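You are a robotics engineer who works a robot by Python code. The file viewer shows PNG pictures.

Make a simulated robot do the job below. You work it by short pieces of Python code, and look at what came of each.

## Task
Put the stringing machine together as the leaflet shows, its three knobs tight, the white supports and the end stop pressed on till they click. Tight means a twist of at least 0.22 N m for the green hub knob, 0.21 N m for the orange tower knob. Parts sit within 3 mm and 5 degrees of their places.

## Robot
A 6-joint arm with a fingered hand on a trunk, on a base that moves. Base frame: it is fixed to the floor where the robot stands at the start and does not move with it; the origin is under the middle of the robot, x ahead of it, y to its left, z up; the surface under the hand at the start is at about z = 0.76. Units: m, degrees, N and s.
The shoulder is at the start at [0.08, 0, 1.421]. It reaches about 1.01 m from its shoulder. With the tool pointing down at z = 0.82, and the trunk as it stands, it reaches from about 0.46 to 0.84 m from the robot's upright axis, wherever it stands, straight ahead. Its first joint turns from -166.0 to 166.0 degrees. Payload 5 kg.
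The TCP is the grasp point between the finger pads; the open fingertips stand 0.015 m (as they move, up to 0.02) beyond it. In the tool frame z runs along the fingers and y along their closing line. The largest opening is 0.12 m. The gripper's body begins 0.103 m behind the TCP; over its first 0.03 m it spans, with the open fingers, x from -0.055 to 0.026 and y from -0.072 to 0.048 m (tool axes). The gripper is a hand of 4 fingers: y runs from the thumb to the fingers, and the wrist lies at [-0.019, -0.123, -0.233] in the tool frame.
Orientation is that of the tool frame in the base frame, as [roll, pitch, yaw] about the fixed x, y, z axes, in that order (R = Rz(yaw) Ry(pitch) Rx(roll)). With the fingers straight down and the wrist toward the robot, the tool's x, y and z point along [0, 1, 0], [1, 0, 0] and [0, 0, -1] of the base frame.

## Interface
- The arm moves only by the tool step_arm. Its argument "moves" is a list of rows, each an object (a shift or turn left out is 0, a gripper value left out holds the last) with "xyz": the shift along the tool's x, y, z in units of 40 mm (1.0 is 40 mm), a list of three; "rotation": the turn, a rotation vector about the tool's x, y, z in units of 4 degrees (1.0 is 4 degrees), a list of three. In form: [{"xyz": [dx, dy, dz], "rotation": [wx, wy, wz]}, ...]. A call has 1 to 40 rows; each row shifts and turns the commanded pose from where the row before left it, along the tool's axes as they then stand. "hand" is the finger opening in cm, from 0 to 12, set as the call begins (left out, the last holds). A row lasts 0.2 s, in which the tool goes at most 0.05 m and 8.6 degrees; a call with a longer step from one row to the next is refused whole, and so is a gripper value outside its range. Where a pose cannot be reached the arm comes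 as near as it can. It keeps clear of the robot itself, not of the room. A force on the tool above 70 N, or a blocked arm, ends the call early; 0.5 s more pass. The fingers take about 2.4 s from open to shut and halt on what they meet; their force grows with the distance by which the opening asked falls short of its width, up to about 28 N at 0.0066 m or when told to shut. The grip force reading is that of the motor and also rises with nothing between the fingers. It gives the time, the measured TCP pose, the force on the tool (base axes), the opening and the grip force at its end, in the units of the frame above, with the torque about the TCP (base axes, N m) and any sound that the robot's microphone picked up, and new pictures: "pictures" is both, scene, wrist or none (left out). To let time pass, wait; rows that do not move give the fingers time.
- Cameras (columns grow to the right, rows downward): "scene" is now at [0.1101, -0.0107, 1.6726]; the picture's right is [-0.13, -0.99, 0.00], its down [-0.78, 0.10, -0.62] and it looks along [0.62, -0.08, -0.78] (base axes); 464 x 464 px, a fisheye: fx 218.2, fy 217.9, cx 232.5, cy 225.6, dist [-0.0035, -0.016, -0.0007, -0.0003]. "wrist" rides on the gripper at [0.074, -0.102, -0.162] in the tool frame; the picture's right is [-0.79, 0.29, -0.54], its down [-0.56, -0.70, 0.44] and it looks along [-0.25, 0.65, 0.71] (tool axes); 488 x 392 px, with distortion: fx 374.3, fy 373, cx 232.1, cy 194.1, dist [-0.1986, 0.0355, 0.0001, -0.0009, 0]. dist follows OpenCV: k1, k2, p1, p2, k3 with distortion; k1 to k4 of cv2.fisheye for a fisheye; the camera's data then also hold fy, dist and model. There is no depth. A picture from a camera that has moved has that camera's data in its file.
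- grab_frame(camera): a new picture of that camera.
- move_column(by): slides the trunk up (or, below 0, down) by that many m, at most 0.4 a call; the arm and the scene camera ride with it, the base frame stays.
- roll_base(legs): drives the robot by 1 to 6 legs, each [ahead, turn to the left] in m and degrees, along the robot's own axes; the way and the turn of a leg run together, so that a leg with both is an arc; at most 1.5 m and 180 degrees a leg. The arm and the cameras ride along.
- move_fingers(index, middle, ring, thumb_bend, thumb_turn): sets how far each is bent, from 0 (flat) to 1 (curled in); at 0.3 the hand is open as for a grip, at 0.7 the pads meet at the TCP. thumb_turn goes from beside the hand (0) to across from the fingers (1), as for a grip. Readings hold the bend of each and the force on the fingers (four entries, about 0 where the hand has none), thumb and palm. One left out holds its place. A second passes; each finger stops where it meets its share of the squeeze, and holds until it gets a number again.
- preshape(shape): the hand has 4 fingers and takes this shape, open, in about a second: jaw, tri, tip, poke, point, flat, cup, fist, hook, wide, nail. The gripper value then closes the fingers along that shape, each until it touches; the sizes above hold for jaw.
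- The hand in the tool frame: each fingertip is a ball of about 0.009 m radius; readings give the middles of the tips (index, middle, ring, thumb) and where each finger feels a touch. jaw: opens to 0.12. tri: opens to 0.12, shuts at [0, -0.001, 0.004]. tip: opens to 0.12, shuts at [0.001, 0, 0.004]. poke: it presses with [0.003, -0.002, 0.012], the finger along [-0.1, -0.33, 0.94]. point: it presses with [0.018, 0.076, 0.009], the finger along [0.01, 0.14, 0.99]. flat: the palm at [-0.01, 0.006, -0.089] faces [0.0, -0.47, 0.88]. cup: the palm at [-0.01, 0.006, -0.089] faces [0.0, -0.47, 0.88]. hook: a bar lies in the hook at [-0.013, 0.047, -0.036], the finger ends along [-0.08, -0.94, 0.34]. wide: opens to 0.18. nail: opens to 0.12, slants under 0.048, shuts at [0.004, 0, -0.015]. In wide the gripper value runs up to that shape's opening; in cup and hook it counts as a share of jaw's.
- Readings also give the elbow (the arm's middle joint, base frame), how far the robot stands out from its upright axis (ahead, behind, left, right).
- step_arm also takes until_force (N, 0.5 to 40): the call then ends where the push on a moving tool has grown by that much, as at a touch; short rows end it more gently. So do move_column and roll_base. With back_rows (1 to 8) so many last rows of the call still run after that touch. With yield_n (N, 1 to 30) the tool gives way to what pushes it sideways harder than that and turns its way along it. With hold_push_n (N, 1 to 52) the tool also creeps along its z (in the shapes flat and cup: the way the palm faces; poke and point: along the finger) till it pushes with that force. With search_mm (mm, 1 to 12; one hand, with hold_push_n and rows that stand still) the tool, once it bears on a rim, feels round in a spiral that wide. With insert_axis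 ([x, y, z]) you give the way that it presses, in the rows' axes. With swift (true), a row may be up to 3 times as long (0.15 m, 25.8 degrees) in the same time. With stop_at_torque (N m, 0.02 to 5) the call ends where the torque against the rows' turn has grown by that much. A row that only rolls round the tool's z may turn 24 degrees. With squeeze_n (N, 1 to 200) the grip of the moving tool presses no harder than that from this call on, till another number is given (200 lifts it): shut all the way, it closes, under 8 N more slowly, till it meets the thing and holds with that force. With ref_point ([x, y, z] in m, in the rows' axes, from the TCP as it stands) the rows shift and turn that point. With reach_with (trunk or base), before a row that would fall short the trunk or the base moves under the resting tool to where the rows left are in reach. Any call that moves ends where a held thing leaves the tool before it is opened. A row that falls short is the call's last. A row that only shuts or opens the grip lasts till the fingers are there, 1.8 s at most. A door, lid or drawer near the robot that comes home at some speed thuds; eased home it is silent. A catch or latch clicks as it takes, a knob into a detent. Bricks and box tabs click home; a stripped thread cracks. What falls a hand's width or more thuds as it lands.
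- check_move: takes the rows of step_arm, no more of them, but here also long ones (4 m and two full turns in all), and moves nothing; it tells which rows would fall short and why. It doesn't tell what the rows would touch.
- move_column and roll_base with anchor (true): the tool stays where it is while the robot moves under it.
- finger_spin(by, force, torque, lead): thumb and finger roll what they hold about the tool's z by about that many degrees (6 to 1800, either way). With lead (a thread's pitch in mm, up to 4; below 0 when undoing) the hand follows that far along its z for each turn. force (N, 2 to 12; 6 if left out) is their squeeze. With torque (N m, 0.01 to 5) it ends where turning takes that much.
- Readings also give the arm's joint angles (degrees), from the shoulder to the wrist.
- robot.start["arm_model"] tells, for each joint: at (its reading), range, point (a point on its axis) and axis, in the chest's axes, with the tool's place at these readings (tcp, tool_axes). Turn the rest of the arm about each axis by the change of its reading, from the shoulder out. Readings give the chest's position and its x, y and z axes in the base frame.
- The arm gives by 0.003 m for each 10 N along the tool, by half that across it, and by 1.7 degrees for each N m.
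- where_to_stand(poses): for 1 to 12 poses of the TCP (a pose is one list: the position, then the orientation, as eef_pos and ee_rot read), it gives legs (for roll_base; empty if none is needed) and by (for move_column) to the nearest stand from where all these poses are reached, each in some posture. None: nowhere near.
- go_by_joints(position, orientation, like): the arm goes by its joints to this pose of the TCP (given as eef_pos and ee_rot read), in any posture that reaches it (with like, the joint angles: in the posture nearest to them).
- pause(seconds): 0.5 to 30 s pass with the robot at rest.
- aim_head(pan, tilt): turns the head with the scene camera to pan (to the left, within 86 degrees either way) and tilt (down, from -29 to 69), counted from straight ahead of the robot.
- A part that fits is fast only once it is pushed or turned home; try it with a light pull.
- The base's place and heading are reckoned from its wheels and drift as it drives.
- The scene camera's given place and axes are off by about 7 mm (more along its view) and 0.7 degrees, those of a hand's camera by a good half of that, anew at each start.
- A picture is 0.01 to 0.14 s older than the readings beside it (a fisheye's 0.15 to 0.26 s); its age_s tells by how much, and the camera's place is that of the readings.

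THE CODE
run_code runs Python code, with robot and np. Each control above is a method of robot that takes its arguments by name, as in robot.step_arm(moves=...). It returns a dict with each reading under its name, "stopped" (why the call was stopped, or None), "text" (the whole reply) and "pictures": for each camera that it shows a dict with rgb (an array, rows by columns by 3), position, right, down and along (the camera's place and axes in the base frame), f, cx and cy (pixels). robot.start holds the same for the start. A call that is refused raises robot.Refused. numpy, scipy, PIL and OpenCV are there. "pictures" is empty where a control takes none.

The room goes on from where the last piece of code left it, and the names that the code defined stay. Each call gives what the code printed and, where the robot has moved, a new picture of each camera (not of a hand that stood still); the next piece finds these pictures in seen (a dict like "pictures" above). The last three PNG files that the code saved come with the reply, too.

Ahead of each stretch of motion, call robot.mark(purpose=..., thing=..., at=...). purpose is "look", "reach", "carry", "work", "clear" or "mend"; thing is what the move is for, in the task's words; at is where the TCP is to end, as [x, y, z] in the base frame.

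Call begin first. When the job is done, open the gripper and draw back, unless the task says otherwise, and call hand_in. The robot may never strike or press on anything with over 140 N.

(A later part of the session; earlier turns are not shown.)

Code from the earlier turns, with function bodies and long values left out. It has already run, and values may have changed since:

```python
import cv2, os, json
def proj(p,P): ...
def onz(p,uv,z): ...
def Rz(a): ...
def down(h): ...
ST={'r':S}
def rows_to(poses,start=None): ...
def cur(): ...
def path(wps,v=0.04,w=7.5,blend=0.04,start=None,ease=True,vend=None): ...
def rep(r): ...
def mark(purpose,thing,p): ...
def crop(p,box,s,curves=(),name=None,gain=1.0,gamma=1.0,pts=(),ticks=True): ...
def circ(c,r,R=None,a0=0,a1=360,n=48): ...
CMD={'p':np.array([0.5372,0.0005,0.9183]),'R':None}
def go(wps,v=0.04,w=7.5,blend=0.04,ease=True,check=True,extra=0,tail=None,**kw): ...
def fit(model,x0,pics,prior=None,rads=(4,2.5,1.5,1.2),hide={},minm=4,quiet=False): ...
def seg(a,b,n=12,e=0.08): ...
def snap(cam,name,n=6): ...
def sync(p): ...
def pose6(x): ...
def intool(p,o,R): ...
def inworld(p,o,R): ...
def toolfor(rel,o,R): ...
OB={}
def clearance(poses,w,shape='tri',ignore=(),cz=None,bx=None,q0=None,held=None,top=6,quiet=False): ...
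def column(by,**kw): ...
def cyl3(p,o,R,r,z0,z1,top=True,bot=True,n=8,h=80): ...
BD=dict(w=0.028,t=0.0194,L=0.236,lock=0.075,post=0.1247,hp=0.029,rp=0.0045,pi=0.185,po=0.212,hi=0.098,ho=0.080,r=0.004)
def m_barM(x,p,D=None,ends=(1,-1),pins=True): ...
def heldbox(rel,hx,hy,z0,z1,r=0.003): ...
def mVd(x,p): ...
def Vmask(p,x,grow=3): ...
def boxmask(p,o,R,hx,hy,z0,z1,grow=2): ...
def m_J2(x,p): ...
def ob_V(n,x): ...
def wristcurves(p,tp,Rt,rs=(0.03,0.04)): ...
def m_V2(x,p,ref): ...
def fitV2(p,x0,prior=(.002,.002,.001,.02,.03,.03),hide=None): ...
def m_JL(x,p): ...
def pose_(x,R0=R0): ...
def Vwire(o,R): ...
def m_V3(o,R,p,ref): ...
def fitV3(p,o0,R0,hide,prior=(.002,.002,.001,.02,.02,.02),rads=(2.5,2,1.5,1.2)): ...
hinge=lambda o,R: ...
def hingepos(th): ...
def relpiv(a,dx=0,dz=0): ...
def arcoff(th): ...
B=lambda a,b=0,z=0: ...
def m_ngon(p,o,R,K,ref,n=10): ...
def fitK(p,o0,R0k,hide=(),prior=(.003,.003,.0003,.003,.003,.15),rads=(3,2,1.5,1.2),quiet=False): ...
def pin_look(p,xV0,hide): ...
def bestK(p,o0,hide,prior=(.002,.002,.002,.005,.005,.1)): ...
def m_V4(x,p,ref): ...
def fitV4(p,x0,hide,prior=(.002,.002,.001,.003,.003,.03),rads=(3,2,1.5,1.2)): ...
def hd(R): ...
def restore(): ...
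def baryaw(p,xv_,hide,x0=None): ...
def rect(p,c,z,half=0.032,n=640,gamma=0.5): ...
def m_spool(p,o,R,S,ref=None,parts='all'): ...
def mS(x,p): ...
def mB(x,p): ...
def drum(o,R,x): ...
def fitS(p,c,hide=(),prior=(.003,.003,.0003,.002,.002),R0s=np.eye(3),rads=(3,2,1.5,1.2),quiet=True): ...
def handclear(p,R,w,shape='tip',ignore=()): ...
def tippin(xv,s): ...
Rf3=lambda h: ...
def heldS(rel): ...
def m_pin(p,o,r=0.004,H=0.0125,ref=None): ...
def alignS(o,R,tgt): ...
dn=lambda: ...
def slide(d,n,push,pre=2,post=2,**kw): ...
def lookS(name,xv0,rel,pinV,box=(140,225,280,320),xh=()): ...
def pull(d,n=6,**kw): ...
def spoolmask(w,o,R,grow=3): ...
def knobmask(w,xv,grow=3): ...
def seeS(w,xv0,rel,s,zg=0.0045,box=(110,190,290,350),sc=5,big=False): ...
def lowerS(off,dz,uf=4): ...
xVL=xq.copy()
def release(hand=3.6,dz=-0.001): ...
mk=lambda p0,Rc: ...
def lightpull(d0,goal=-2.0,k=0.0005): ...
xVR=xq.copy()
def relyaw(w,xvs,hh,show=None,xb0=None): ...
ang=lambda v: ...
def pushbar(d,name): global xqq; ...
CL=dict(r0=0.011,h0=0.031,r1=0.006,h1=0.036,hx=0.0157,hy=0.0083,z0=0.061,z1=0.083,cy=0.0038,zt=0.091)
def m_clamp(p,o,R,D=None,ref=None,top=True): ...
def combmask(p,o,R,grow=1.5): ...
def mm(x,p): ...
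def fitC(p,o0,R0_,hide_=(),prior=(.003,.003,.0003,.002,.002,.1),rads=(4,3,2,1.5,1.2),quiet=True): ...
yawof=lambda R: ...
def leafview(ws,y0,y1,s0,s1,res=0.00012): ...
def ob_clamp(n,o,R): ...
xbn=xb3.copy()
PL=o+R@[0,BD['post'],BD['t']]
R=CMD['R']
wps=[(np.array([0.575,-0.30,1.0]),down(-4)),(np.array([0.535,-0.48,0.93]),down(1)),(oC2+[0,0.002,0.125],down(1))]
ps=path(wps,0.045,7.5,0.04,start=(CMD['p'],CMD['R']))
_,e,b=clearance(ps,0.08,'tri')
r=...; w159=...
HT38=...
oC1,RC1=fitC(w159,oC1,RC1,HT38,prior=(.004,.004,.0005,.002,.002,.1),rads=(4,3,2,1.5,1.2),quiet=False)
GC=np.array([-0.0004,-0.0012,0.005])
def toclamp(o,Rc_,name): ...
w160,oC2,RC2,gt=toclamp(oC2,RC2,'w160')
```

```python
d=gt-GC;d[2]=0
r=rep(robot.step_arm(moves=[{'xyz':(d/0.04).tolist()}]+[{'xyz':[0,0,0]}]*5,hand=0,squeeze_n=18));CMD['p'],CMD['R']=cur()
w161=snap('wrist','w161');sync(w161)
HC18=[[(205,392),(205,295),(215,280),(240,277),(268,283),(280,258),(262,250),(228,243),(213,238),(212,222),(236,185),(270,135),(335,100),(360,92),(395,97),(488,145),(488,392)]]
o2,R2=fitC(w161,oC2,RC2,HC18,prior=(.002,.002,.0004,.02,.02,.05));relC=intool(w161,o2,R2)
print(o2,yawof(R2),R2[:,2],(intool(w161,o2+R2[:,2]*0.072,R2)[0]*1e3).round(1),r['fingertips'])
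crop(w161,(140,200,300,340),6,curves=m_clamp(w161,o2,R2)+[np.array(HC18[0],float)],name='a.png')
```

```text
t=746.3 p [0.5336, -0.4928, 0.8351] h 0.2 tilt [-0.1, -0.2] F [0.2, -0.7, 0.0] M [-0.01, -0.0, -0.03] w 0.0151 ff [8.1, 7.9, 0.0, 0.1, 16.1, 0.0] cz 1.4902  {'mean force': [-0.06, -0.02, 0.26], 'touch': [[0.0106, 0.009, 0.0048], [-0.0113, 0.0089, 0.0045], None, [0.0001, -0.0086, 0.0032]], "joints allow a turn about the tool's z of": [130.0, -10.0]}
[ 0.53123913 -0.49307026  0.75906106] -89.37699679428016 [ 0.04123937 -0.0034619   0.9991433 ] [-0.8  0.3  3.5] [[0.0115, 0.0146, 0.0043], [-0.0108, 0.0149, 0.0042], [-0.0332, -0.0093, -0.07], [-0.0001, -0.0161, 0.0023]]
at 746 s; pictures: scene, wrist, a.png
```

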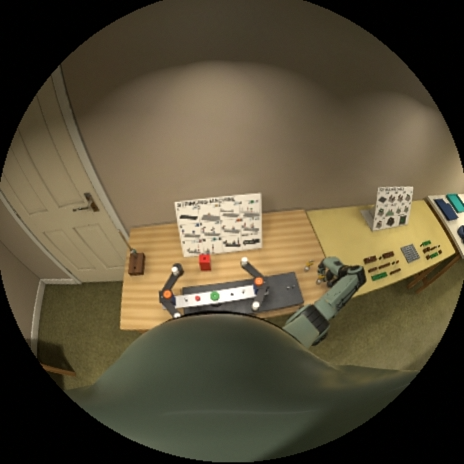

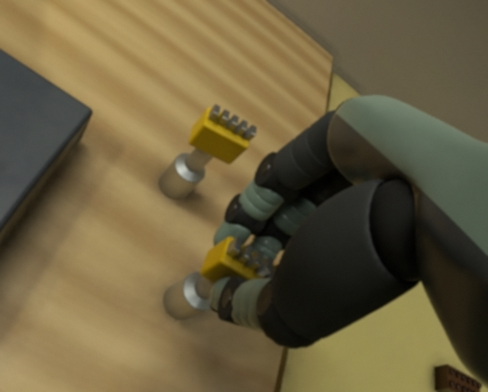

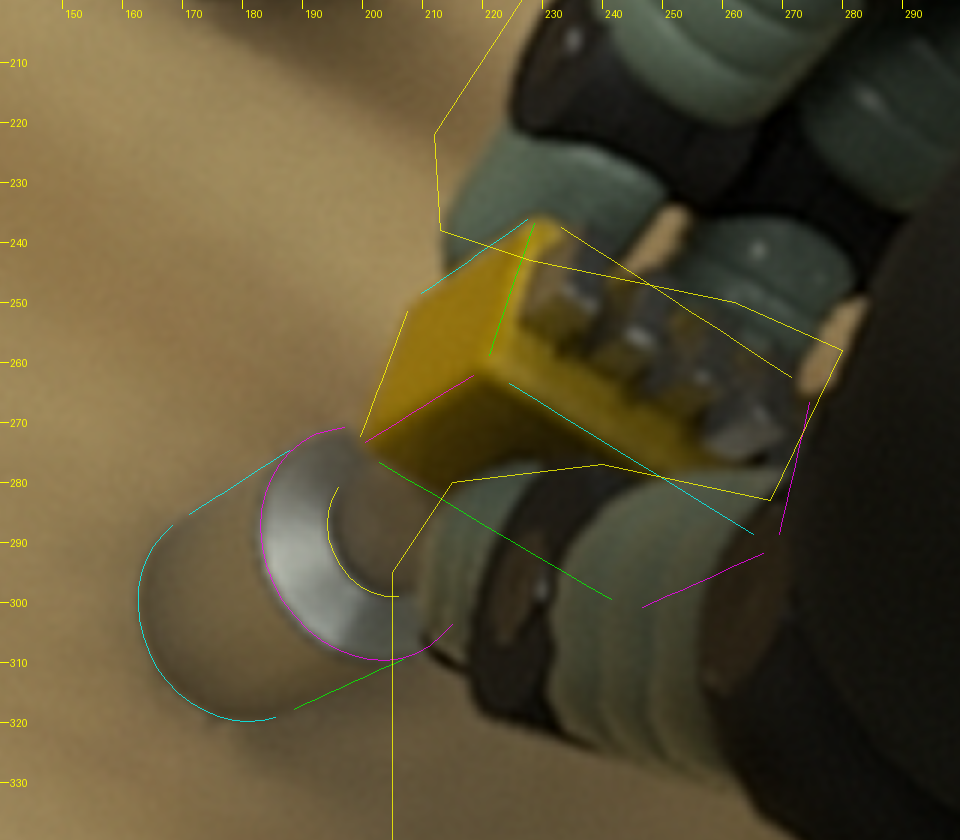

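```python
del OB['clamp2'],OB['clamp2h']
heldC=lambda rel:heldbox(rel,0.009,0.009,0.002,0.085,r=0.005)
Rpl=Rz(3.6-90)
tg=toolfor(relC,PL+[0,0,0.029+0.018],Rpl)
wps=[(CMD['p']+[0,0,0.06],CMD['R']),(np.array([0.555,-0.36,1.04]),tg[1]),(np.array([0.55,-0.2,1.052]),tg[1]),(np.array([0.535,0.0,1.045]),tg[1]),(tg[0]+[0.005,-0.02,0.035],tg[1]),tg]
ps=path(wps,0.04,7.5,0.035,start=(CMD['p'],CMD['R']));print(len(ps))
_,e,b=clearance(ps[2:],0.016,'tri',held=heldC(relC))
if min(v[0] for v in b.values())>0.008 and e<5e-4:
    mark('carry','clamp',PL+[0,0,0.076])
    r=go(wps,0.04,7.5,0.035,extra=1)
    w162=snap('wrist','w162');sync(w162)
    o1,R1=inworld(w162,*relC)
    crop(w162,(90,200,290,392),5,curves=m_clamp(w162,o1,R1)+m_barM(xbn,w162,pins=False),name='a.png',gamma=0.8)
```

```text
23
ik err 0.0000 elbow x 0.02 q [-30.0, -16.0, 130.0, -17.0, -78.0, 25.0] min margin 8 step 9 | postL-HELD 15mm@20, towerL-HELD 28mm@20, knobL-HELD 28mm@20, knobR-HELD 31mm@10, VLc-HELD 33mm@20, pin_iL-finger 37mm@20
t=751.3 p [0.4911, 0.1538, 0.966] h 2.8 tilt [0.0, -2.4] F [0.7, -0.1, -0.2] M [-0.0, 0.02, 0.01] w 0.0143 ff [7.5, 8.0, 0.0, 0.1, 15.5, 0.0] cz 1.4903  {'touch': [[0.0112, 0.0088, 0.0037], [-0.0116, 0.0089, 0.0041], None, [0.0001, -0.0088, 0.0031]], "joints allow a turn about the tool's z of": [60.0, 0.0]}
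   read-cmd mm [-0.4, 0.7, 1.6] deg [0.15, 0.17, -0.31]
at 751 s; pictures: scene, wrist, a.png
```

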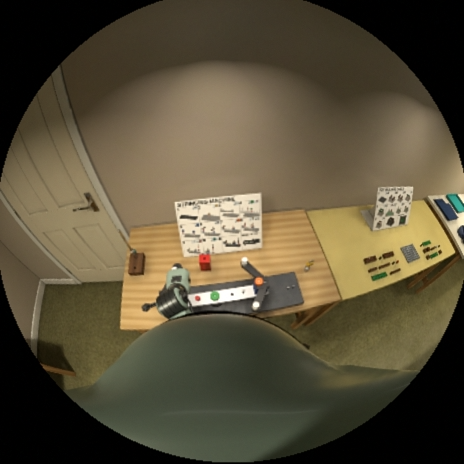

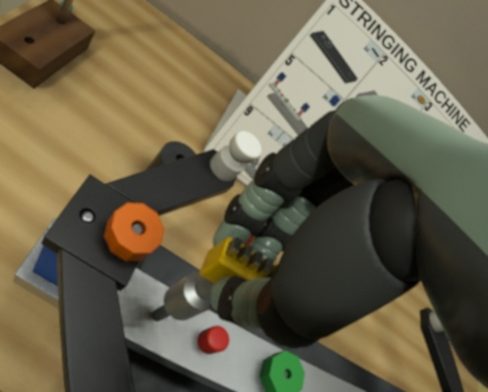

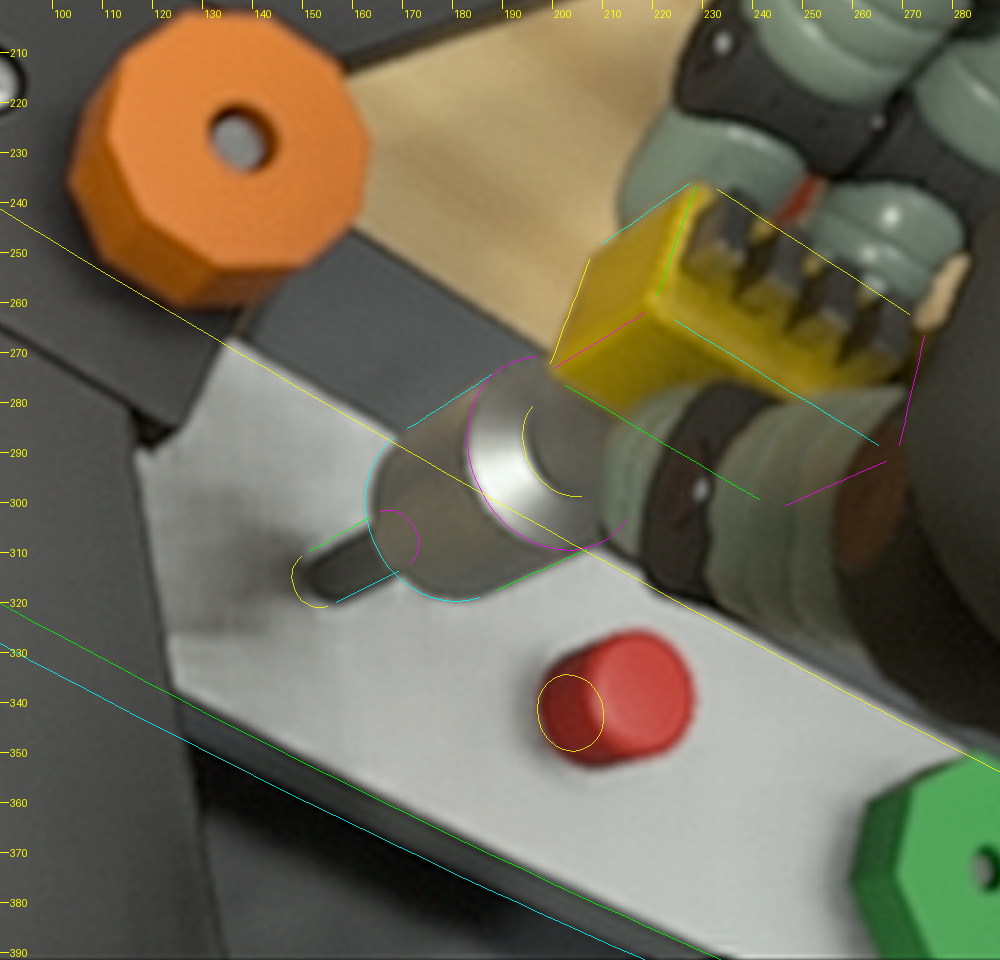

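```python
def clampmask(w,o,R,grow=2):
    out=[]
    for r_,z0,z1 in ((CL['r0'],0,CL['h1']),(0.019,0.05,0.091)):
        X=np.vstack([circ(o+R@[0,0,z],r_,R,n=16) for z in(z0,z1)]);uv=proj(w,X)
        out.append(cv2.convexHull(np.vstack([uv+d for d in([grow,0],[-grow,0],[0,grow],[0,-grow])]).astype(np.float32))[:,0].tolist())
    return out
def cylmask(w,c,r_,z0,z1,grow=2):
    X=np.vstack([circ(np.array([c[0],c[1],z]),r_,np.eye(3),n=16) for z in(z0,z1)]);uv=proj(w,X);uv=uv[np.isfinite(uv).all(1)]
    if len(uv)<5:return []
    return [cv2.convexHull(np.vstack([uv+d for d in([grow,0],[-grow,0],[0,grow],[0,-grow])]).astype(np.float32))[:,0].tolist()]
HCH=[[(207,392),(207,295),(215,279),(240,276),(268,278),(280,258),(252,248),(231,234),(212,246),(212,222),(236,185),(270,135),(335,100),(360,92),(395,97),(488,145),(488,392)]]
def seeC(w,rel,xb0,s,big=False,box=(110,220,290,360),sc=6):
    o1,R1=inworld(w,*rel)
    o2,R2=fitC(w,o1,R1,HCH,prior=(.002,.002,.0005,.03,.03,.05),rads=(4,3,2,1.5,1.2) if big else (2,1.5,1.2))
    o,R=pose6(xb0);H=HCH+clampmask(w,o2,R2)+cylmask(w,o,0.023,0.843,0.865,3)
    for x_ in (xVL,xVR):
        try:H+=Vmask(w,x_,4)+knobmask(w,x_)
        except Exception: pass
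    for s_ in(1,-1):
        try:H.append(boxmask(w,o+R@[0,s_*0.1984,BD['t']],R,0.0197,0.0269,0,0.069,3))
        except Exception: pass
    def mb(x,q):
        o,R=pose6(x);B=lambda a,b=0,z=0:o+R@[b,a,z];w_,t,L=BD['w'],BD['t'],BD['L']
        return [seg(B(-L,w_,t),B(L,w_,t),120,.01),seg(B(-L,-w_,t),B(L,-w_,t),120,.01),seg(B(-L,-w_,0),B(L,-w_,0),120,.01)]+cyl3(q,B(s*BD['post'],0,t),R,BD['rp'],0,BD['hp'],n=24)
    xb=fit(mb,xb0,[w],prior=[.003,.003,.0007,.001,.001,.02],hide={w['name']:H},rads=(4,3,2,1.2) if big else (2,1.5,1.2),minm=2,quiet=True)
    o,R=pose6(xb);P=o+R@[0,s*BD['post'],BD['t']]
    crop(w,box,sc,curves=m_clamp(w,o2,R2)+mb(xb,w),name='a.png',gamma=0.7)
    print('bar',xb[:3].round(4),'yaw %.2f'%np.degrees(xb[5]),'post',P.round(4),'clamp-post',((o2-P)*1e3).round(1),'axis',R2[:,2].round(3),'yaw rel %.1f'%(yawof(R2)+90-np.degrees(xb[5])),'head in tool',(intool(w,o2+R2[:,2]*0.072,R2)[0]*1e3).round(1))
    return xb,P,o2,R2
xbq,P,o2,R2=seeC(w162,relC,xbn,1,big=True)
crop(w162,(140,290,185,330),20,curves=cyl3(w162,P,np.eye(3),BD['rp'],0,BD['hp'])+m_clamp(w162,o2,R2)[:1],name='b.png',gamma=0.7)
```

```text
bar [0.5002 0.0258 0.8232] yaw 3.28 post [0.4931 0.1506 0.8426] clamp-post [-1.8  1.7 47.6] axis [-0.011  0.007  1.   ] yaw rel 2.0 head in tool [-0.6 -0.4  3.3]
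at 751 s; pictures: a.png, b.png
```

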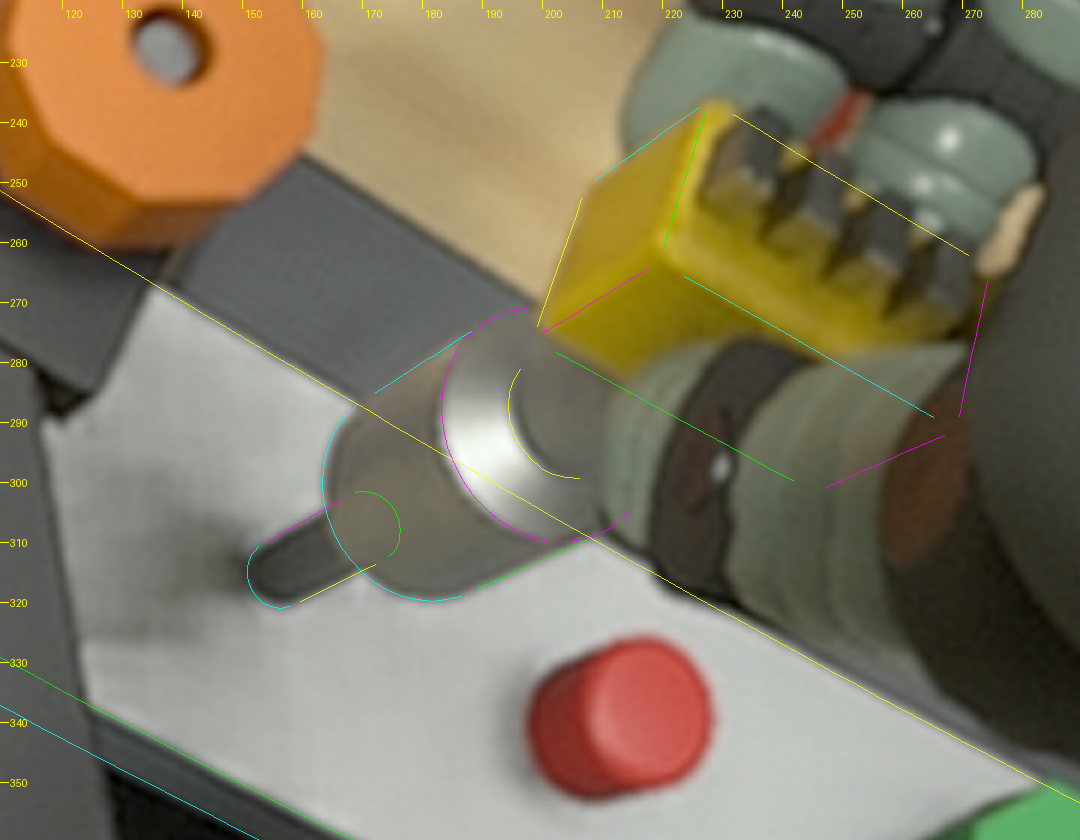

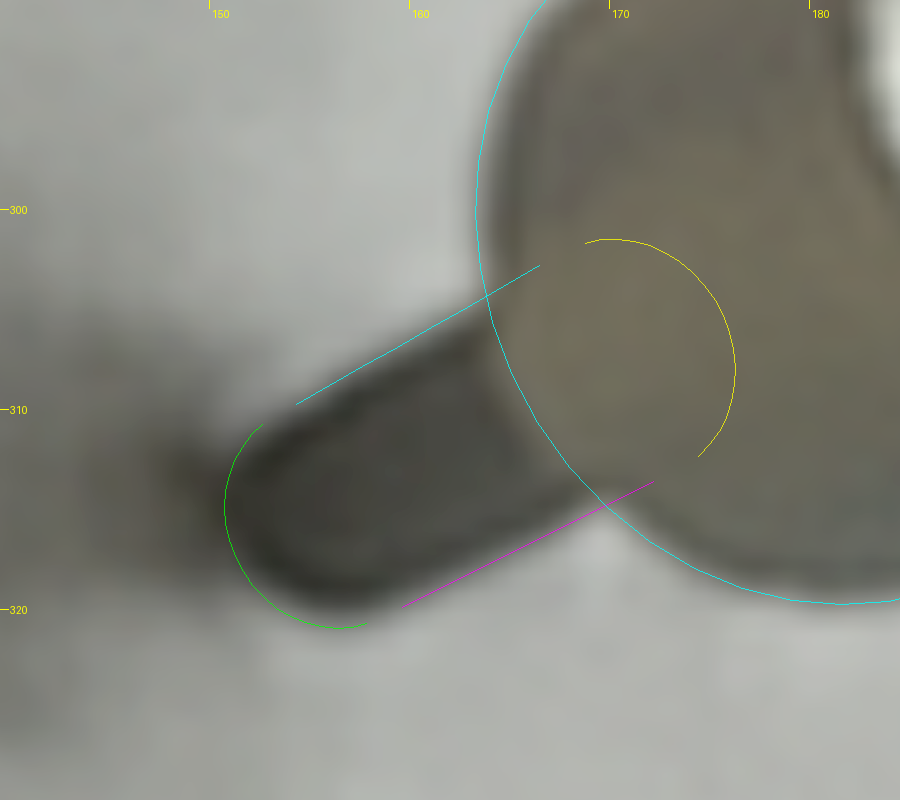

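```python
def depthC(w,o2,R2,y0=0.0):
    g=o2+R2[:,2]*0.072;d=g-w['position'];gt=intool(w,g,R2)[0];dt=intool(w,g+d,R2)[0]-gt;k=(y0-gt[1])/dt[1]
    return o2+0.6*k*d
o3=depthC(w162,o2,R2);print((o3-P)*1e3)
relC=intool(w162,o3,R2)
sync(w162)
tg=alignS(o3,R2,P+[0,0,0.034]);dh=np.degrees(xbq[5])-hd(tg[1]);c=P+[0,0,0.034]
tg=(c+Rz(dh)@(tg[0]-c),Rz(dh)@tg[1])
r=go([tg],v=0.008,extra=1)
w163=snap('wrist','w163')
xbq,P,o2,R2=seeC(w163,relC,xbq,1);o3=depthC(w163,o2,R2);print((o3-P)*1e3)
```

```text
[-1.51558357  1.52855494 47.20528091]
t=752.5 p [0.4944, 0.1514, 0.9535] h 3.4 tilt [0.6, -1.8] F [0.2, -0.2, -0.1] M [0.01, -0.0, 0.03] w 0.0143 ff [7.5, 7.8, 0.0, 0.0, 15.5, 0.1] cz 1.4903  {'touch': [[0.0108, 0.0082, 0.004], [-0.0122, 0.0096, 0.0044], None, [0.0, -0.0094, 0.0027]], "joints allow a turn about the tool's z of": [60.0, 0.0]}
   read-cmd mm [1.3, 0.1, 1.2] deg [0.21, -0.04, 0.07]
bar [0.4997 0.0262 0.8232] yaw 3.32 post [0.4924 0.1509 0.8426] clamp-post [ 0.8 -0.5 34.5] axis [ 0.004 -0.002  1.   ] yaw rel 2.7 head in tool [-0.7 -0.2  3.6]
[ 0.87715399 -0.57839894 34.30646844]
at 753 s; pictures: scene, wrist, a.png
```

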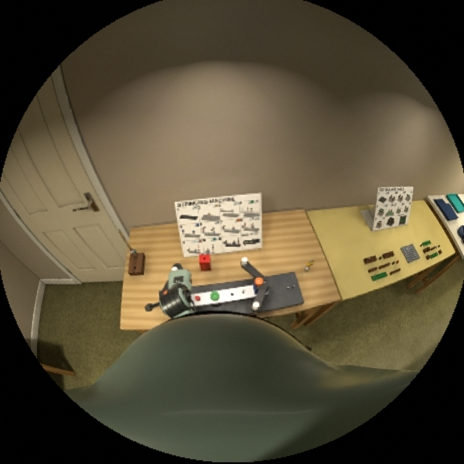

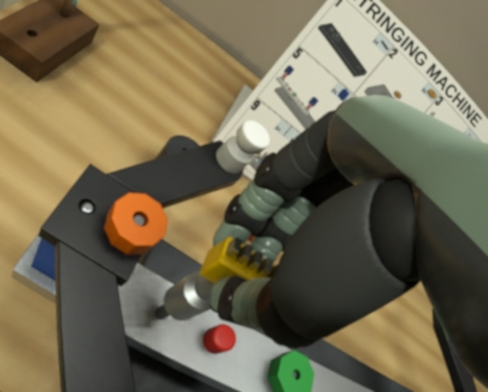

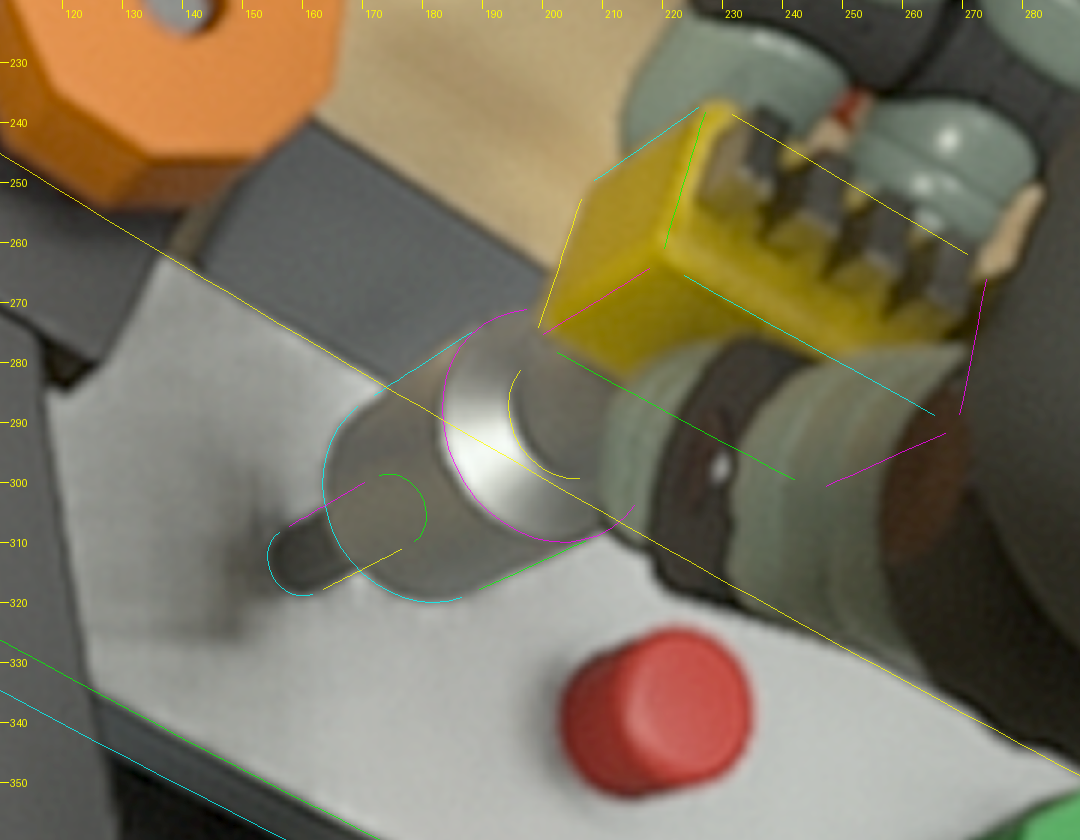

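```python
p0=CMD['p']-[0.0008,-0.0005,0]
r=go([(p0+[0,0,-0.002],CMD['R']),(p0+[0,0,-0.037],CMD['R'])],v=0.004,blend=0.001,ease=False,until_force=3)
w164=snap('wrist','w164')
xbq,P,o2,R2=seeC(w164,relC,xbq,1);o3=depthC(w164,o2,R2);print((o3-P)*1e3)
```

```text
{'err': np.float64(0.0), 'q': [-23.0, -9.0, 116.0, -13.0, -70.0, 21.0], 'elbow_minx': np.float64(0.055), 'elbow_minz': np.float64(1.082), 'jump': np.float64(8.0)}
Traceback (most recent call last):
  File "code270", line 3, in <module>
    r=go([(p0+[0,0,-0.002],CMD['R']),(p0+[0,0,-0.037],CMD['R'])],v=0.004,blend=0.001,ease=False,until_force=3)
  File "code17", line 17, in go
    print(chk(poses));raise RuntimeError(c['text'])
                      ^^^^^^^^^^^^^^^^^^^^^^^^^^^^^
RuntimeError: would fall short: row 4, 5, 6, 7, 8, 9, 10 (row 4: the arm would meet the robot's body; short by 0.004 m and 0.0 degrees; the last pose is in reach with the trunk moved by -0.05 m; with reach_with the robot looks for a place from which the rows are in reach)
fingertips at the last pose, as now bent (base frame): [[0.829, 0.233, 0.911], [0.82, 0.212, 0.912], [0.791, 0.202, 0.994], [0.795, 0.236, 0.912]]
at 753 s; pictures: scene, wrist
```

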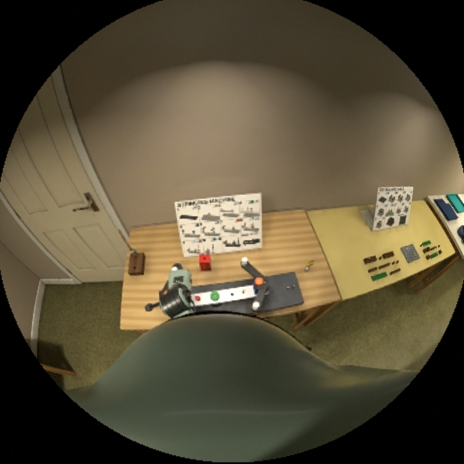

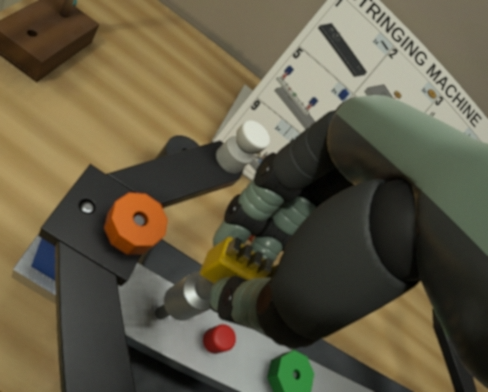

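```python
r=go([(p0+[0,0,-0.002],CMD['R'])],v=0.004,ease=False)
r=column(-0.035,until_force=3)
w164=snap('wrist','w164')
xbq,P,o2,R2=seeC(w164,relC,xbq,1);o3=depthC(w164,o2,R2);print((o3-P)*1e3)
```

```text
t=753.2 p [0.4926, 0.1509, 0.9518] h 3.4 tilt [0.6, -1.8] F [0.7, 0.5, -1.0] M [-0.02, -0.02, -0.01] w 0.0143 ff [7.5, 8.0, 0.1, 0.0, 15.5, 0.0] cz 1.4903  {'touch': [[0.0105, 0.0097, 0.0038], [-0.0122, 0.0088, 0.0046], None, [0.0004, -0.0095, 0.0025]], "joints allow a turn about the tool's z of": [60.0, 0.0]}
   read-cmd mm [-0.1, -0.9, 1.1] deg [0.15, -0.03, 0.05]
t=755.9 p [0.4923, 0.1517, 0.9155] h 3.4 tilt [0.5, -1.9] F [0.6, -0.5, 0.2] M [-0.02, -0.01, -0.01] w 0.0136 ff [7.8, 7.3, 0.0, 0.1, 14.9, 0.0] cz 1.4591  {'touch': [[0.0118, 0.0076, 0.0035], [-0.0117, 0.009, 0.0032], None, [-0.0003, -0.0087, 0.0028]]}
   read-cmd mm [-0.4, 0.2, -0.5]
bar [0.4996 0.0261 0.8227] yaw 3.47 post [0.4921 0.1508 0.8421] clamp-post [ 0.8  0.7 -1.8] axis [-0.008 -0.001  1.   ] yaw rel 4.0 head in tool [-0.5 -0.1  3.6]
[ 0.86153357  0.68292088 -1.84607212]
at 756 s; pictures: scene, wrist, a.png
```

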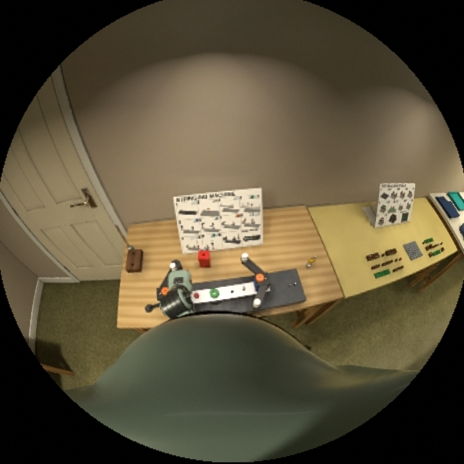

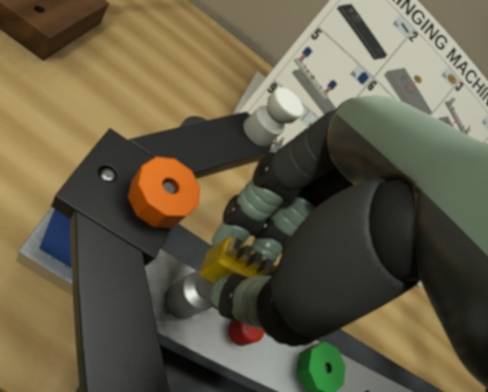

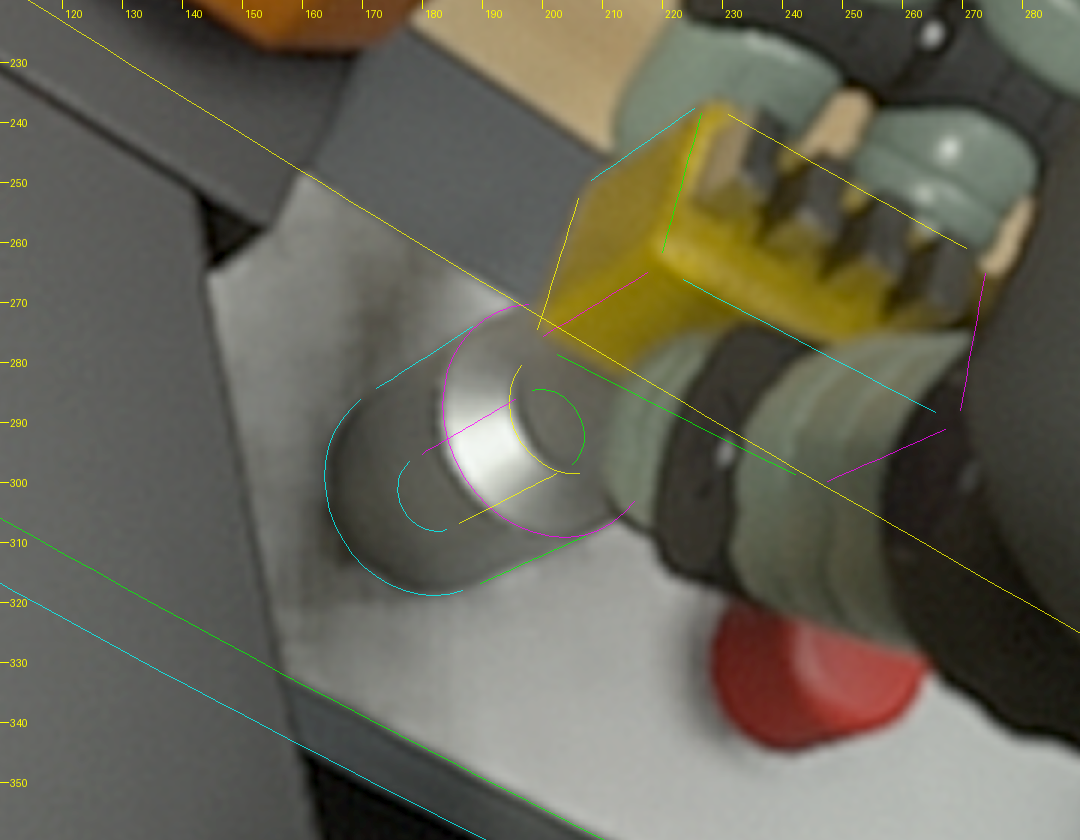

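```python
mark('clear','clamp',cur()[0]+[0,0,0.1])
r=release(hand=3.8,dz=0)
w165=snap('wrist','w165');sync(w165)
o5,R5=fitC(w165,[*P[:2],P[2]],Rz(3.4-90),HT38,prior=(.002,.002,.001,.01,.01,.1),quiet=False);print((o5-P)*1e3,'yaw rel',yawof(R5)+90-np.degrees(xbq[5]),R5[:,2])
crop(w165,(140,200,300,340),6,curves=m_clamp(w165,o5,R5),name='a.png',gamma=0.8)
```

```text
t=757.6 p [0.4922, 0.1517, 0.9153] h 3.4 tilt [0.6, -1.8] F [0.0, -0.1, -0.7] M [0.0, 0.04, 0.0] w 0.0358 ff [0.0, 0.0, 0.0, 0.0, 0.0, 0.1] cz 1.4591  {'mean force': [0.28, -0.05, 0.29], "joints allow a turn about the tool's z of": [60.0, 0.0]}
fit [0.0006, 0.0009, -0.0011, -0.003, -0.0052, -0.0521] sd(e-3) [0.29, 0.2, 0.7, 1.52, 3.05, 7.28] n 114 med px 0.20
[ 0.62084798  0.88069538 -1.09734654] yaw rel -3.05375671339515 [-0.00513063  0.00316786  0.99998182]
at 758 s; pictures: scene, wrist, a.png
```

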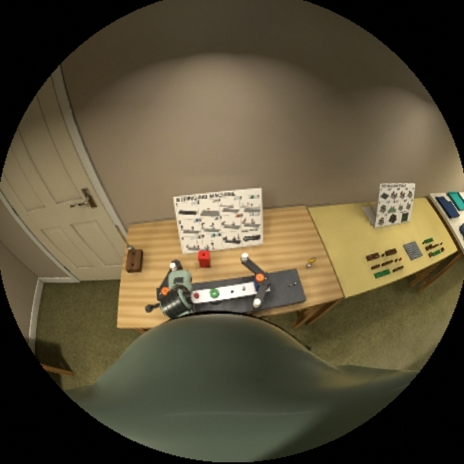

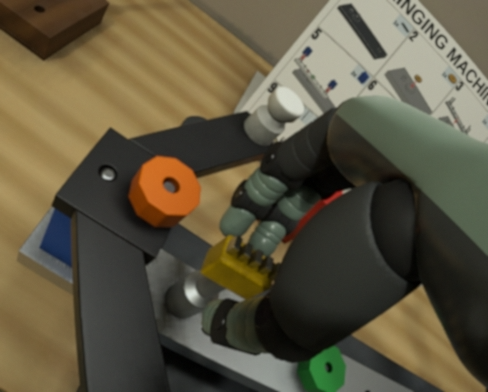

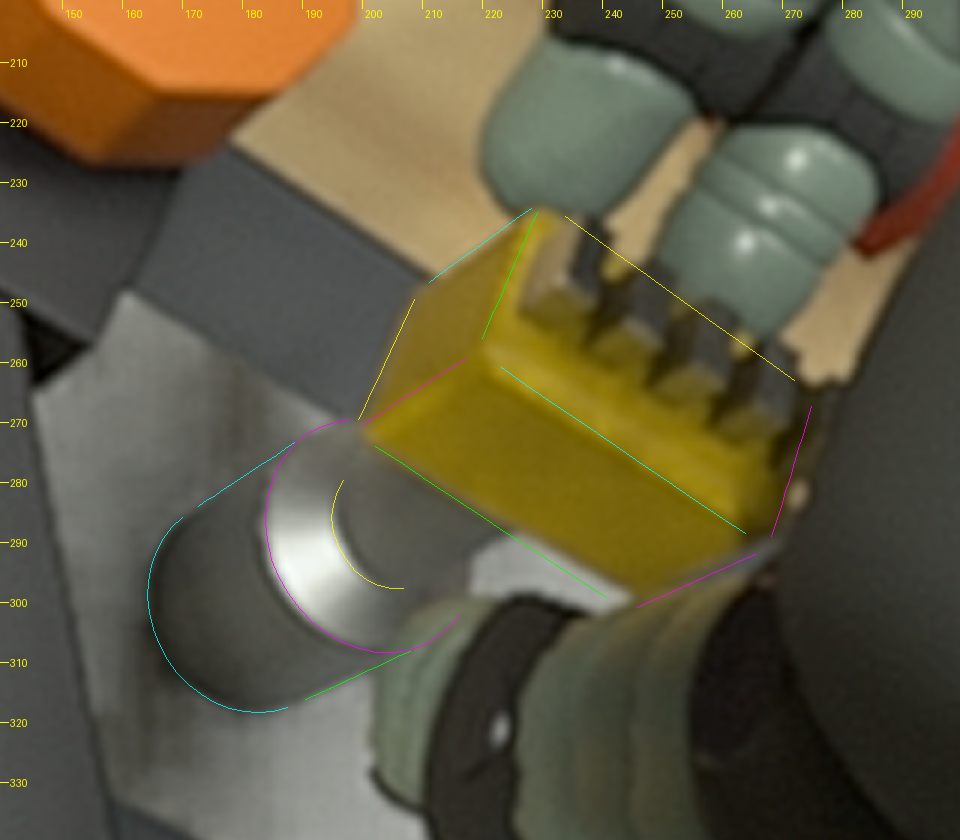

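```python
from scipy.ndimage import map_coordinates,gaussian_filter
def yellow(w):
    im=w['rgb'].astype(float);return (np.minimum(im[...,0],im[...,1])-im[...,2])/(im.sum(-1)/3+20)
def headyaw(w,o,R,t0=-0.85,t1=0.85,show=False):
    """direction of the head's near lower long edge, from the yellow outline"""
    Y=yellow(w);s=-1 if (R.T@(w['position']-o))[1]<0 else 1
    X=np.array([o+R@[t*CL['hx'],s*CL['hy'],CL['z0']] for t in np.linspace(t0,t1,24)]);uv=proj(w,X);t=uv[-1]-uv[0];t/=np.linalg.norm(t);n=np.array([-t[1],t[0]])
    ss=np.linspace(-4,4,33);pts=[]
    for q in uv:
        v=map_coordinates(Y,[q[1]+ss*n[1],q[0]+ss*n[0]],order=1);h=(v[:4].mean()+v[-4:].mean())/2
        if abs(v[:4].mean()-v[-4:].mean())<0.25:continue
        i=np.where((v[:-1]-h)*(v[1:]-h)<=0)[0]
        if len(i)==1:i=i[0];pts.append(q+n*(ss[i]+0.25*(h-v[i])/(v[i+1]-v[i])))
    W=np.array([onz(w,p_,o[2]+CL['z0']) for p_ in pts])[:,:2];u_,s_,vt=np.linalg.svd(W-W.mean(0));d=vt[0]*np.sign(-vt[0][1])
    return np.degrees(np.arctan2(d[1],d[0])),len(pts),s_[1]/np.sqrt(len(pts))*1e3
print(headyaw(w165,o5,Rz(3.4-90)),'bar',np.degrees(xbq[5])-90)
print(headyaw(w160,oC2,RC2,-0.85,0.4),headyaw(w159,oC2,RC2,-0.85,0.5),headyaw(w159,oC1,RC1),headyaw(w160,oC1,RC1))
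```

```text
(np.float64(-84.48654499331825), 24, np.float64(0.13978140095003863)) bar -86.52969311811295
(np.float64(-89.82602574674443), 24, np.float64(0.07256501705644927)) (np.float64(-89.2415052207864), 24, np.float64(0.09377980653708914)) (np.float64(-77.11800199269932), 24, np.float64(0.09168384211761561)) (np.float64(-77.28302815357041), 24, np.float64(0.11962454052800099))
at 758 s; pictures: none, as the robot has not moved
```

```python
ob_clamp('clampL',P,Rz(-85));ob_clamp('clamp1',oC1,RC1)
oC1=oC1+[-0.0007,-0.0003,0]
p0=CMD['p'].copy();h1=yawof(RC1)+90
wps=[(p0+[0,0,0.06],CMD['R']),(np.array([0.55,0.02,1.0]),down(0)),(np.array([0.585,-0.2,1.01]),down(3)),(np.array([0.615,-0.42,0.95]),down(h1)),(oC1+[0.001,0,0.125],down(h1))]
ps=path(wps,0.045,7.5,0.03,start=(CMD['p'],CMD['R']));print(len(ps))
_,e,b=clearance(ps,0.036,'tri',ignore=['clampLh'])
if min(v[0] for v in b.values())>0.010 and e<5e-4:
    mark('reach','clamp',oC1+[0,0,0.076])
    r=go(wps,0.045,7.5,0.03,extra=1)
    w166=snap('wrist','w166');sync(w166)
    oC1,RC1=fitC(w166,oC1,RC1,HT38,prior=(.004,.004,.0005,.002,.002,.03),rads=(5,4,3,2,1.5,1.2),quiet=False);print(oC1,yawof(RC1),headyaw(w166,oC1,RC1,-0.85,0.5))
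    crop(w166,(110,220,270,360),6,curves=m_clamp(w166,oC1,RC1),name='a.png')
```

```text
19
ik err 0.0000 elbow x 0.02 q [54.0, 36.0, 54.0, 35.0, -76.0, -71.0] min margin 11 step 10 | clampL-thumb 20mm@0, clamp1h-thumb 25mm@18, VLc-finger 27mm@0, VLw1-finger 27mm@0, towerL-finger 28mm@0, knobL-finger 31mm@0
t=761.8 p [0.6198, -0.4494, 0.8841] h 12.8 tilt [-0.1, -0.0] F [0.3, -0.4, 0.5] M [-0.0, -0.01, 0.03] w 0.0362 ff [0.1, 0.1, 0.0, 0.1, 0.0, 0.0] cz 1.4591  {"joints allow a turn about the tool's z of": [150.0, -20.0]}
   read-cmd mm [3.8, 0.1, 0.6] deg [-0.1, -0.02, 0.24]
fit [-0.0009, 0.0006, -0.0003, 0.0009, -0.0011, 0.0008] sd(e-3) [0.19, 0.11, 0.45, 1.39, 1.49, 6.51] n 133 med px 0.18
[ 0.61402425 -0.44885131  0.75824724] -77.42948786979444 (np.float64(-77.33160623498932), 24, np.float64(0.06876314723673292))
at 762 s; pictures: scene, wrist, a.png
```

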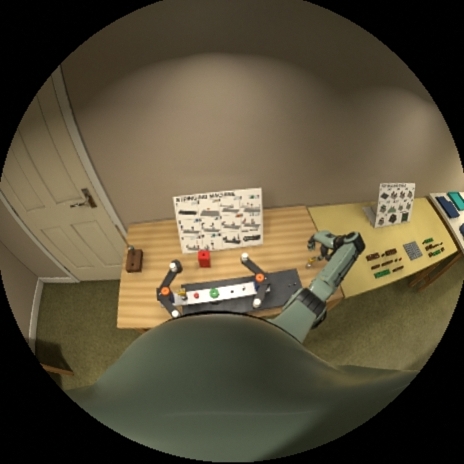

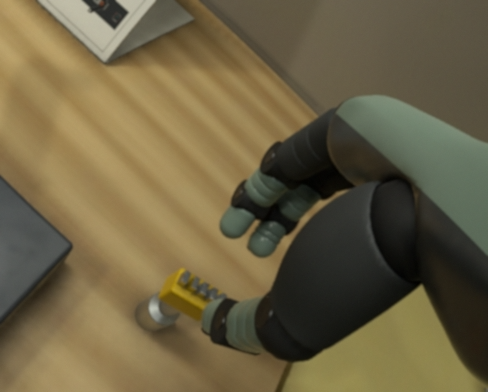

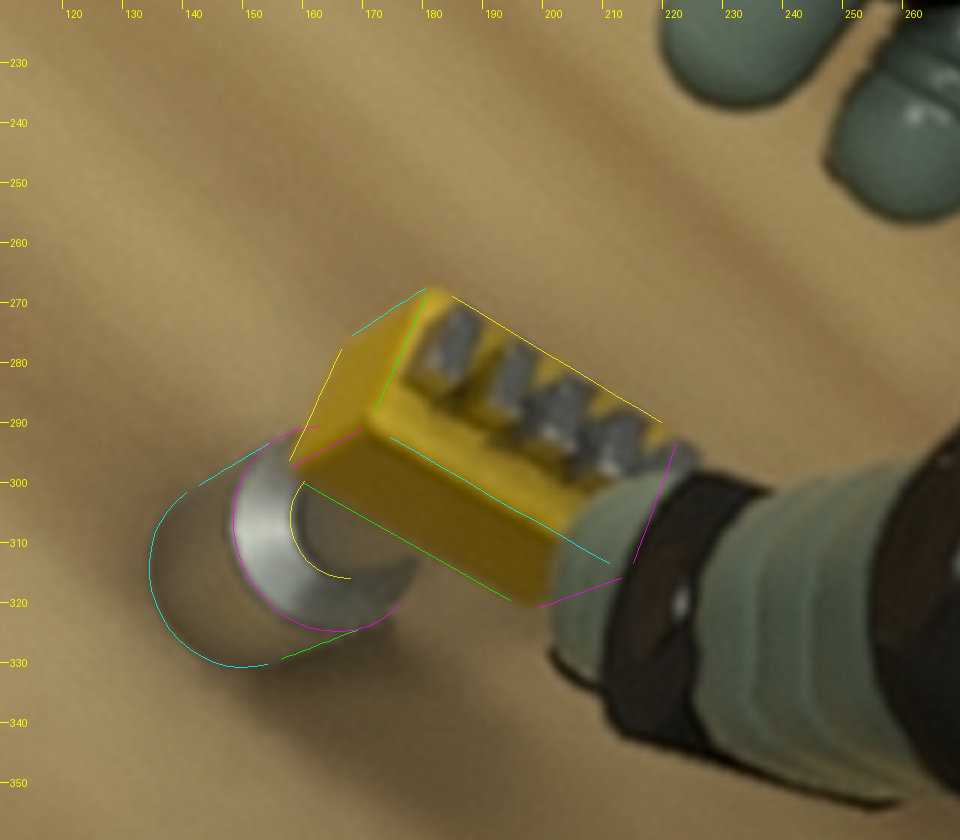

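```python
oC1=onz(w166,proj(w166,oC1[None])[0],0.7591);GC=np.array([-0.0004,-0.0005,0.005])
w167,oC1,RC1,gt=toclamp(oC1,RC1,'w167')
d=gt-GC;d[2]=0;print(d)
if np.abs(d).max()<0.004:
    r=rep(robot.step_arm(moves=[{'xyz':(d*(np.abs(d).max()>0.0007)/0.04).tolist()}]+[{'xyz':[0,0,0]}]*5,hand=0,squeeze_n=18));CMD['p'],CMD['R']=cur()
    w168=snap('wrist','w168');sync(w168)
    o2,R2=fitC(w168,oC1,RC1,HCH,prior=(.002,.002,.0004,.02,.02,.01));relC=intool(w168,o2,R2)
    print(o2,yawof(R2),R2[:,2],(intool(w168,o2+R2[:,2]*0.072,R2)[0]*1e3).round(1),r['fingertips'])
    crop(w168,(140,200,300,340),6,curves=m_clamp(w168,o2,R2),name='a.png')
```

```text
[ 0.61405995 -0.44817426  0.8361    ]
t=763.3 p [0.6139, -0.4492, 0.8374] h 12.7 tilt [-0.2, -0.0] F [0.1, -0.3, 0.5] M [-0.02, -0.0, 0.01] w 0.0362 ff [0.0, 0.0, 0.0, 0.0, 0.1, 0.0] cz 1.4591  {"joints allow a turn about the tool's z of": [140.0, -10.0]}
   read-cmd mm [-0.1, -1.0, 1.3] deg [-0.2, -0.04, 0.1]
[ 0.61411681 -0.44884649  0.75877805] -77.67067286431305 head in tool [0.1 0.2 6.4] h 12.587059988733476
[0.00050559 0.0007348  0.        ]
t=765.4 p [0.6157, -0.4475, 0.8386] h 12.7 tilt [-0.2, -0.0] F [-1.2, -0.4, 0.2] M [-0.01, -0.03, 0.0] w 0.0107 ff [10.0, 8.8, 0.0, 0.1, 18.8, 0.0] cz 1.4591  {'mean force': [-0.07, 0.02, 0.14], 'touch': [[0.0122, 0.0074, 0.0044], [-0.0118, 0.0079, 0.0049], None, [0.0002, -0.0106, 0.0025]], "joints allow a turn about the tool's z of": [140.0, -10.0]}
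[ 0.61316842 -0.44850255  0.75895174] -75.80584334498602 [ 0.0042222  -0.00741838  0.99996357] [-0.9 -1.6  7.5] [[0.012, 0.0129, 0.005], [-0.0106, 0.0145, 0.0054], [-0.033, -0.0066, -0.0751], [-0.0005, -0.0182, 0.003]]
at 765 s; pictures: scene, wrist, a.png
```

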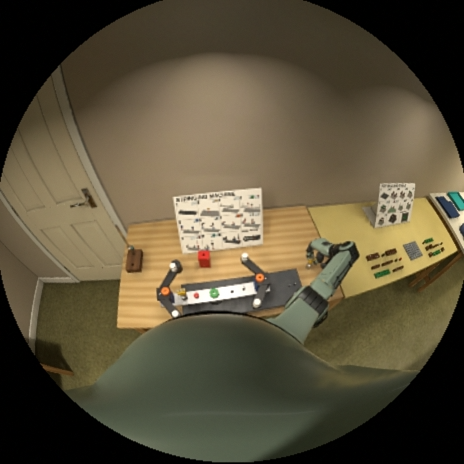

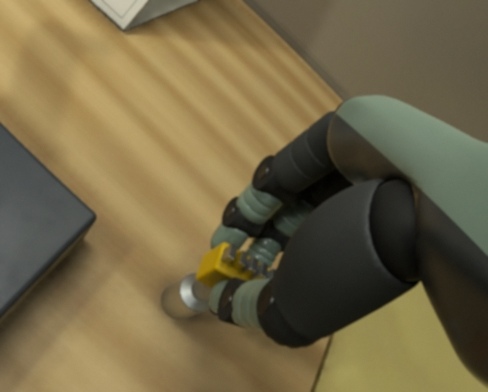

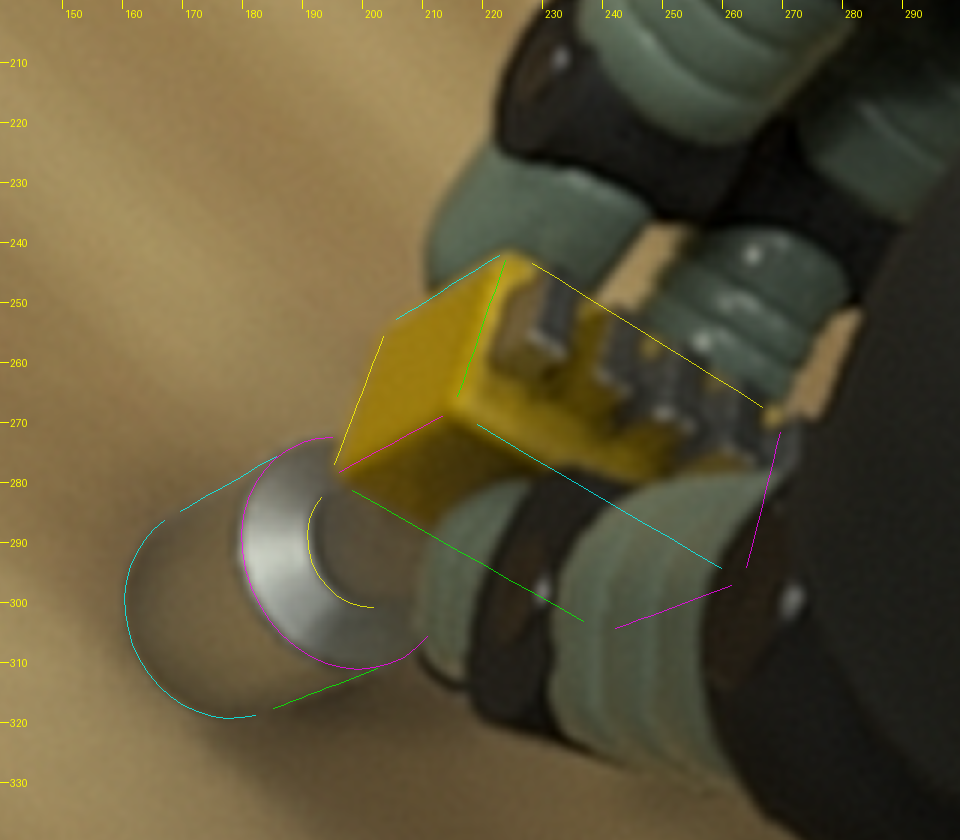

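```python
del OB['clamp1'],OB['clamp1h']
o,R=pose6(xbq);PR=o+R@[0,-BD['post'],BD['t']];print(PR)
Rpl=Rz(3.2-90)
tg=toolfor(relC,PR+[0,0,0.029+0.016],Rpl)
wps=[(CMD['p']+[0,0,0.06],CMD['R']),(np.array([0.575,-0.32,1.03]),tg[1]),(np.array([0.545,-0.2,1.055]),tg[1]),(np.array([0.515,-0.11,1.04]),tg[1]),(tg[0]+[0,0,0.025],tg[1]),tg]
ps=path(wps,0.035,7.5,0.025,start=(CMD['p'],CMD['R']));print(len(ps))
_,e,b=clearance(ps[2:],0.016,'tri',held=heldC(relC))
c=robot.check_move(moves=rows_to(ps+[(tg[0]-[0,0,0.047],tg[1])],(CMD['p'],CMD['R'])));print(c['text'])
if min(v[0] for v in b.values())>0.008 and e<5e-4:
    mark('carry','clamp',PR+[0,0,0.079])
    r=go(wps,0.035,7.5,0.025,extra=1)
    w169=snap('wrist','w169');sync(w169)
    xbq,P,o2,R2=seeC(w169,relC,xbq,-1,big=True);o3=depthC(w169,o2,R2,-0.0015);print((o3-P)*1e3)
```

```text
[ 0.50720272 -0.09856417  0.84218522]
18
ik err 0.0000 elbow x 0.05 q [26.0, -11.0, 133.0, 16.0, -88.0, -23.0] min margin 9 step 11 | postR-HELD 13mm@15, knobR-HELD 18mm@11, pin_iR-HELD 26mm@11, VRc-HELD 31mm@13, towerR-HELD 33mm@13, VRw-1-HELD 38mm@12
every row is in reach
fingertips at the last pose, as now bent (base frame): [[0.727, 0.005, 0.915], [0.718, -0.016, 0.915], [0.69, -0.026, 0.995], [0.694, 0.008, 0.917]]
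t=769.6 p [0.5069, -0.0962, 0.9678] h 1.8 tilt [-0.8, -0.3] F [-0.1, 0.5, -0.9] M [0.0, -0.01, -0.03] w 0.0104 ff [10.0, 8.3, 0.0, 0.0, 18.3, 0.0] cz 1.4591  {'touch': [[0.0116, 0.0067, 0.0045], [-0.0116, 0.0077, 0.0053], None, [0.0001, -0.0103, 0.0041]], "joints allow a turn about the tool's z of": [80.0, -50.0]}
   read-cmd mm [-1.9, 1.4, 1.1] deg [-0.15, -0.17, 0.14]
bar [0.5013 0.0264 0.8233] yaw 3.56 post [ 0.509  -0.0983  0.8428] clamp-post [-3.   0.3 44.5] axis [-0.003  0.002  1.   ] yaw rel 2.2 head in tool [-0.6 -1.6  7.5]
[-2.89716874  0.26864674 44.44052906]
at 770 s; pictures: scene, wrist, a.png
```

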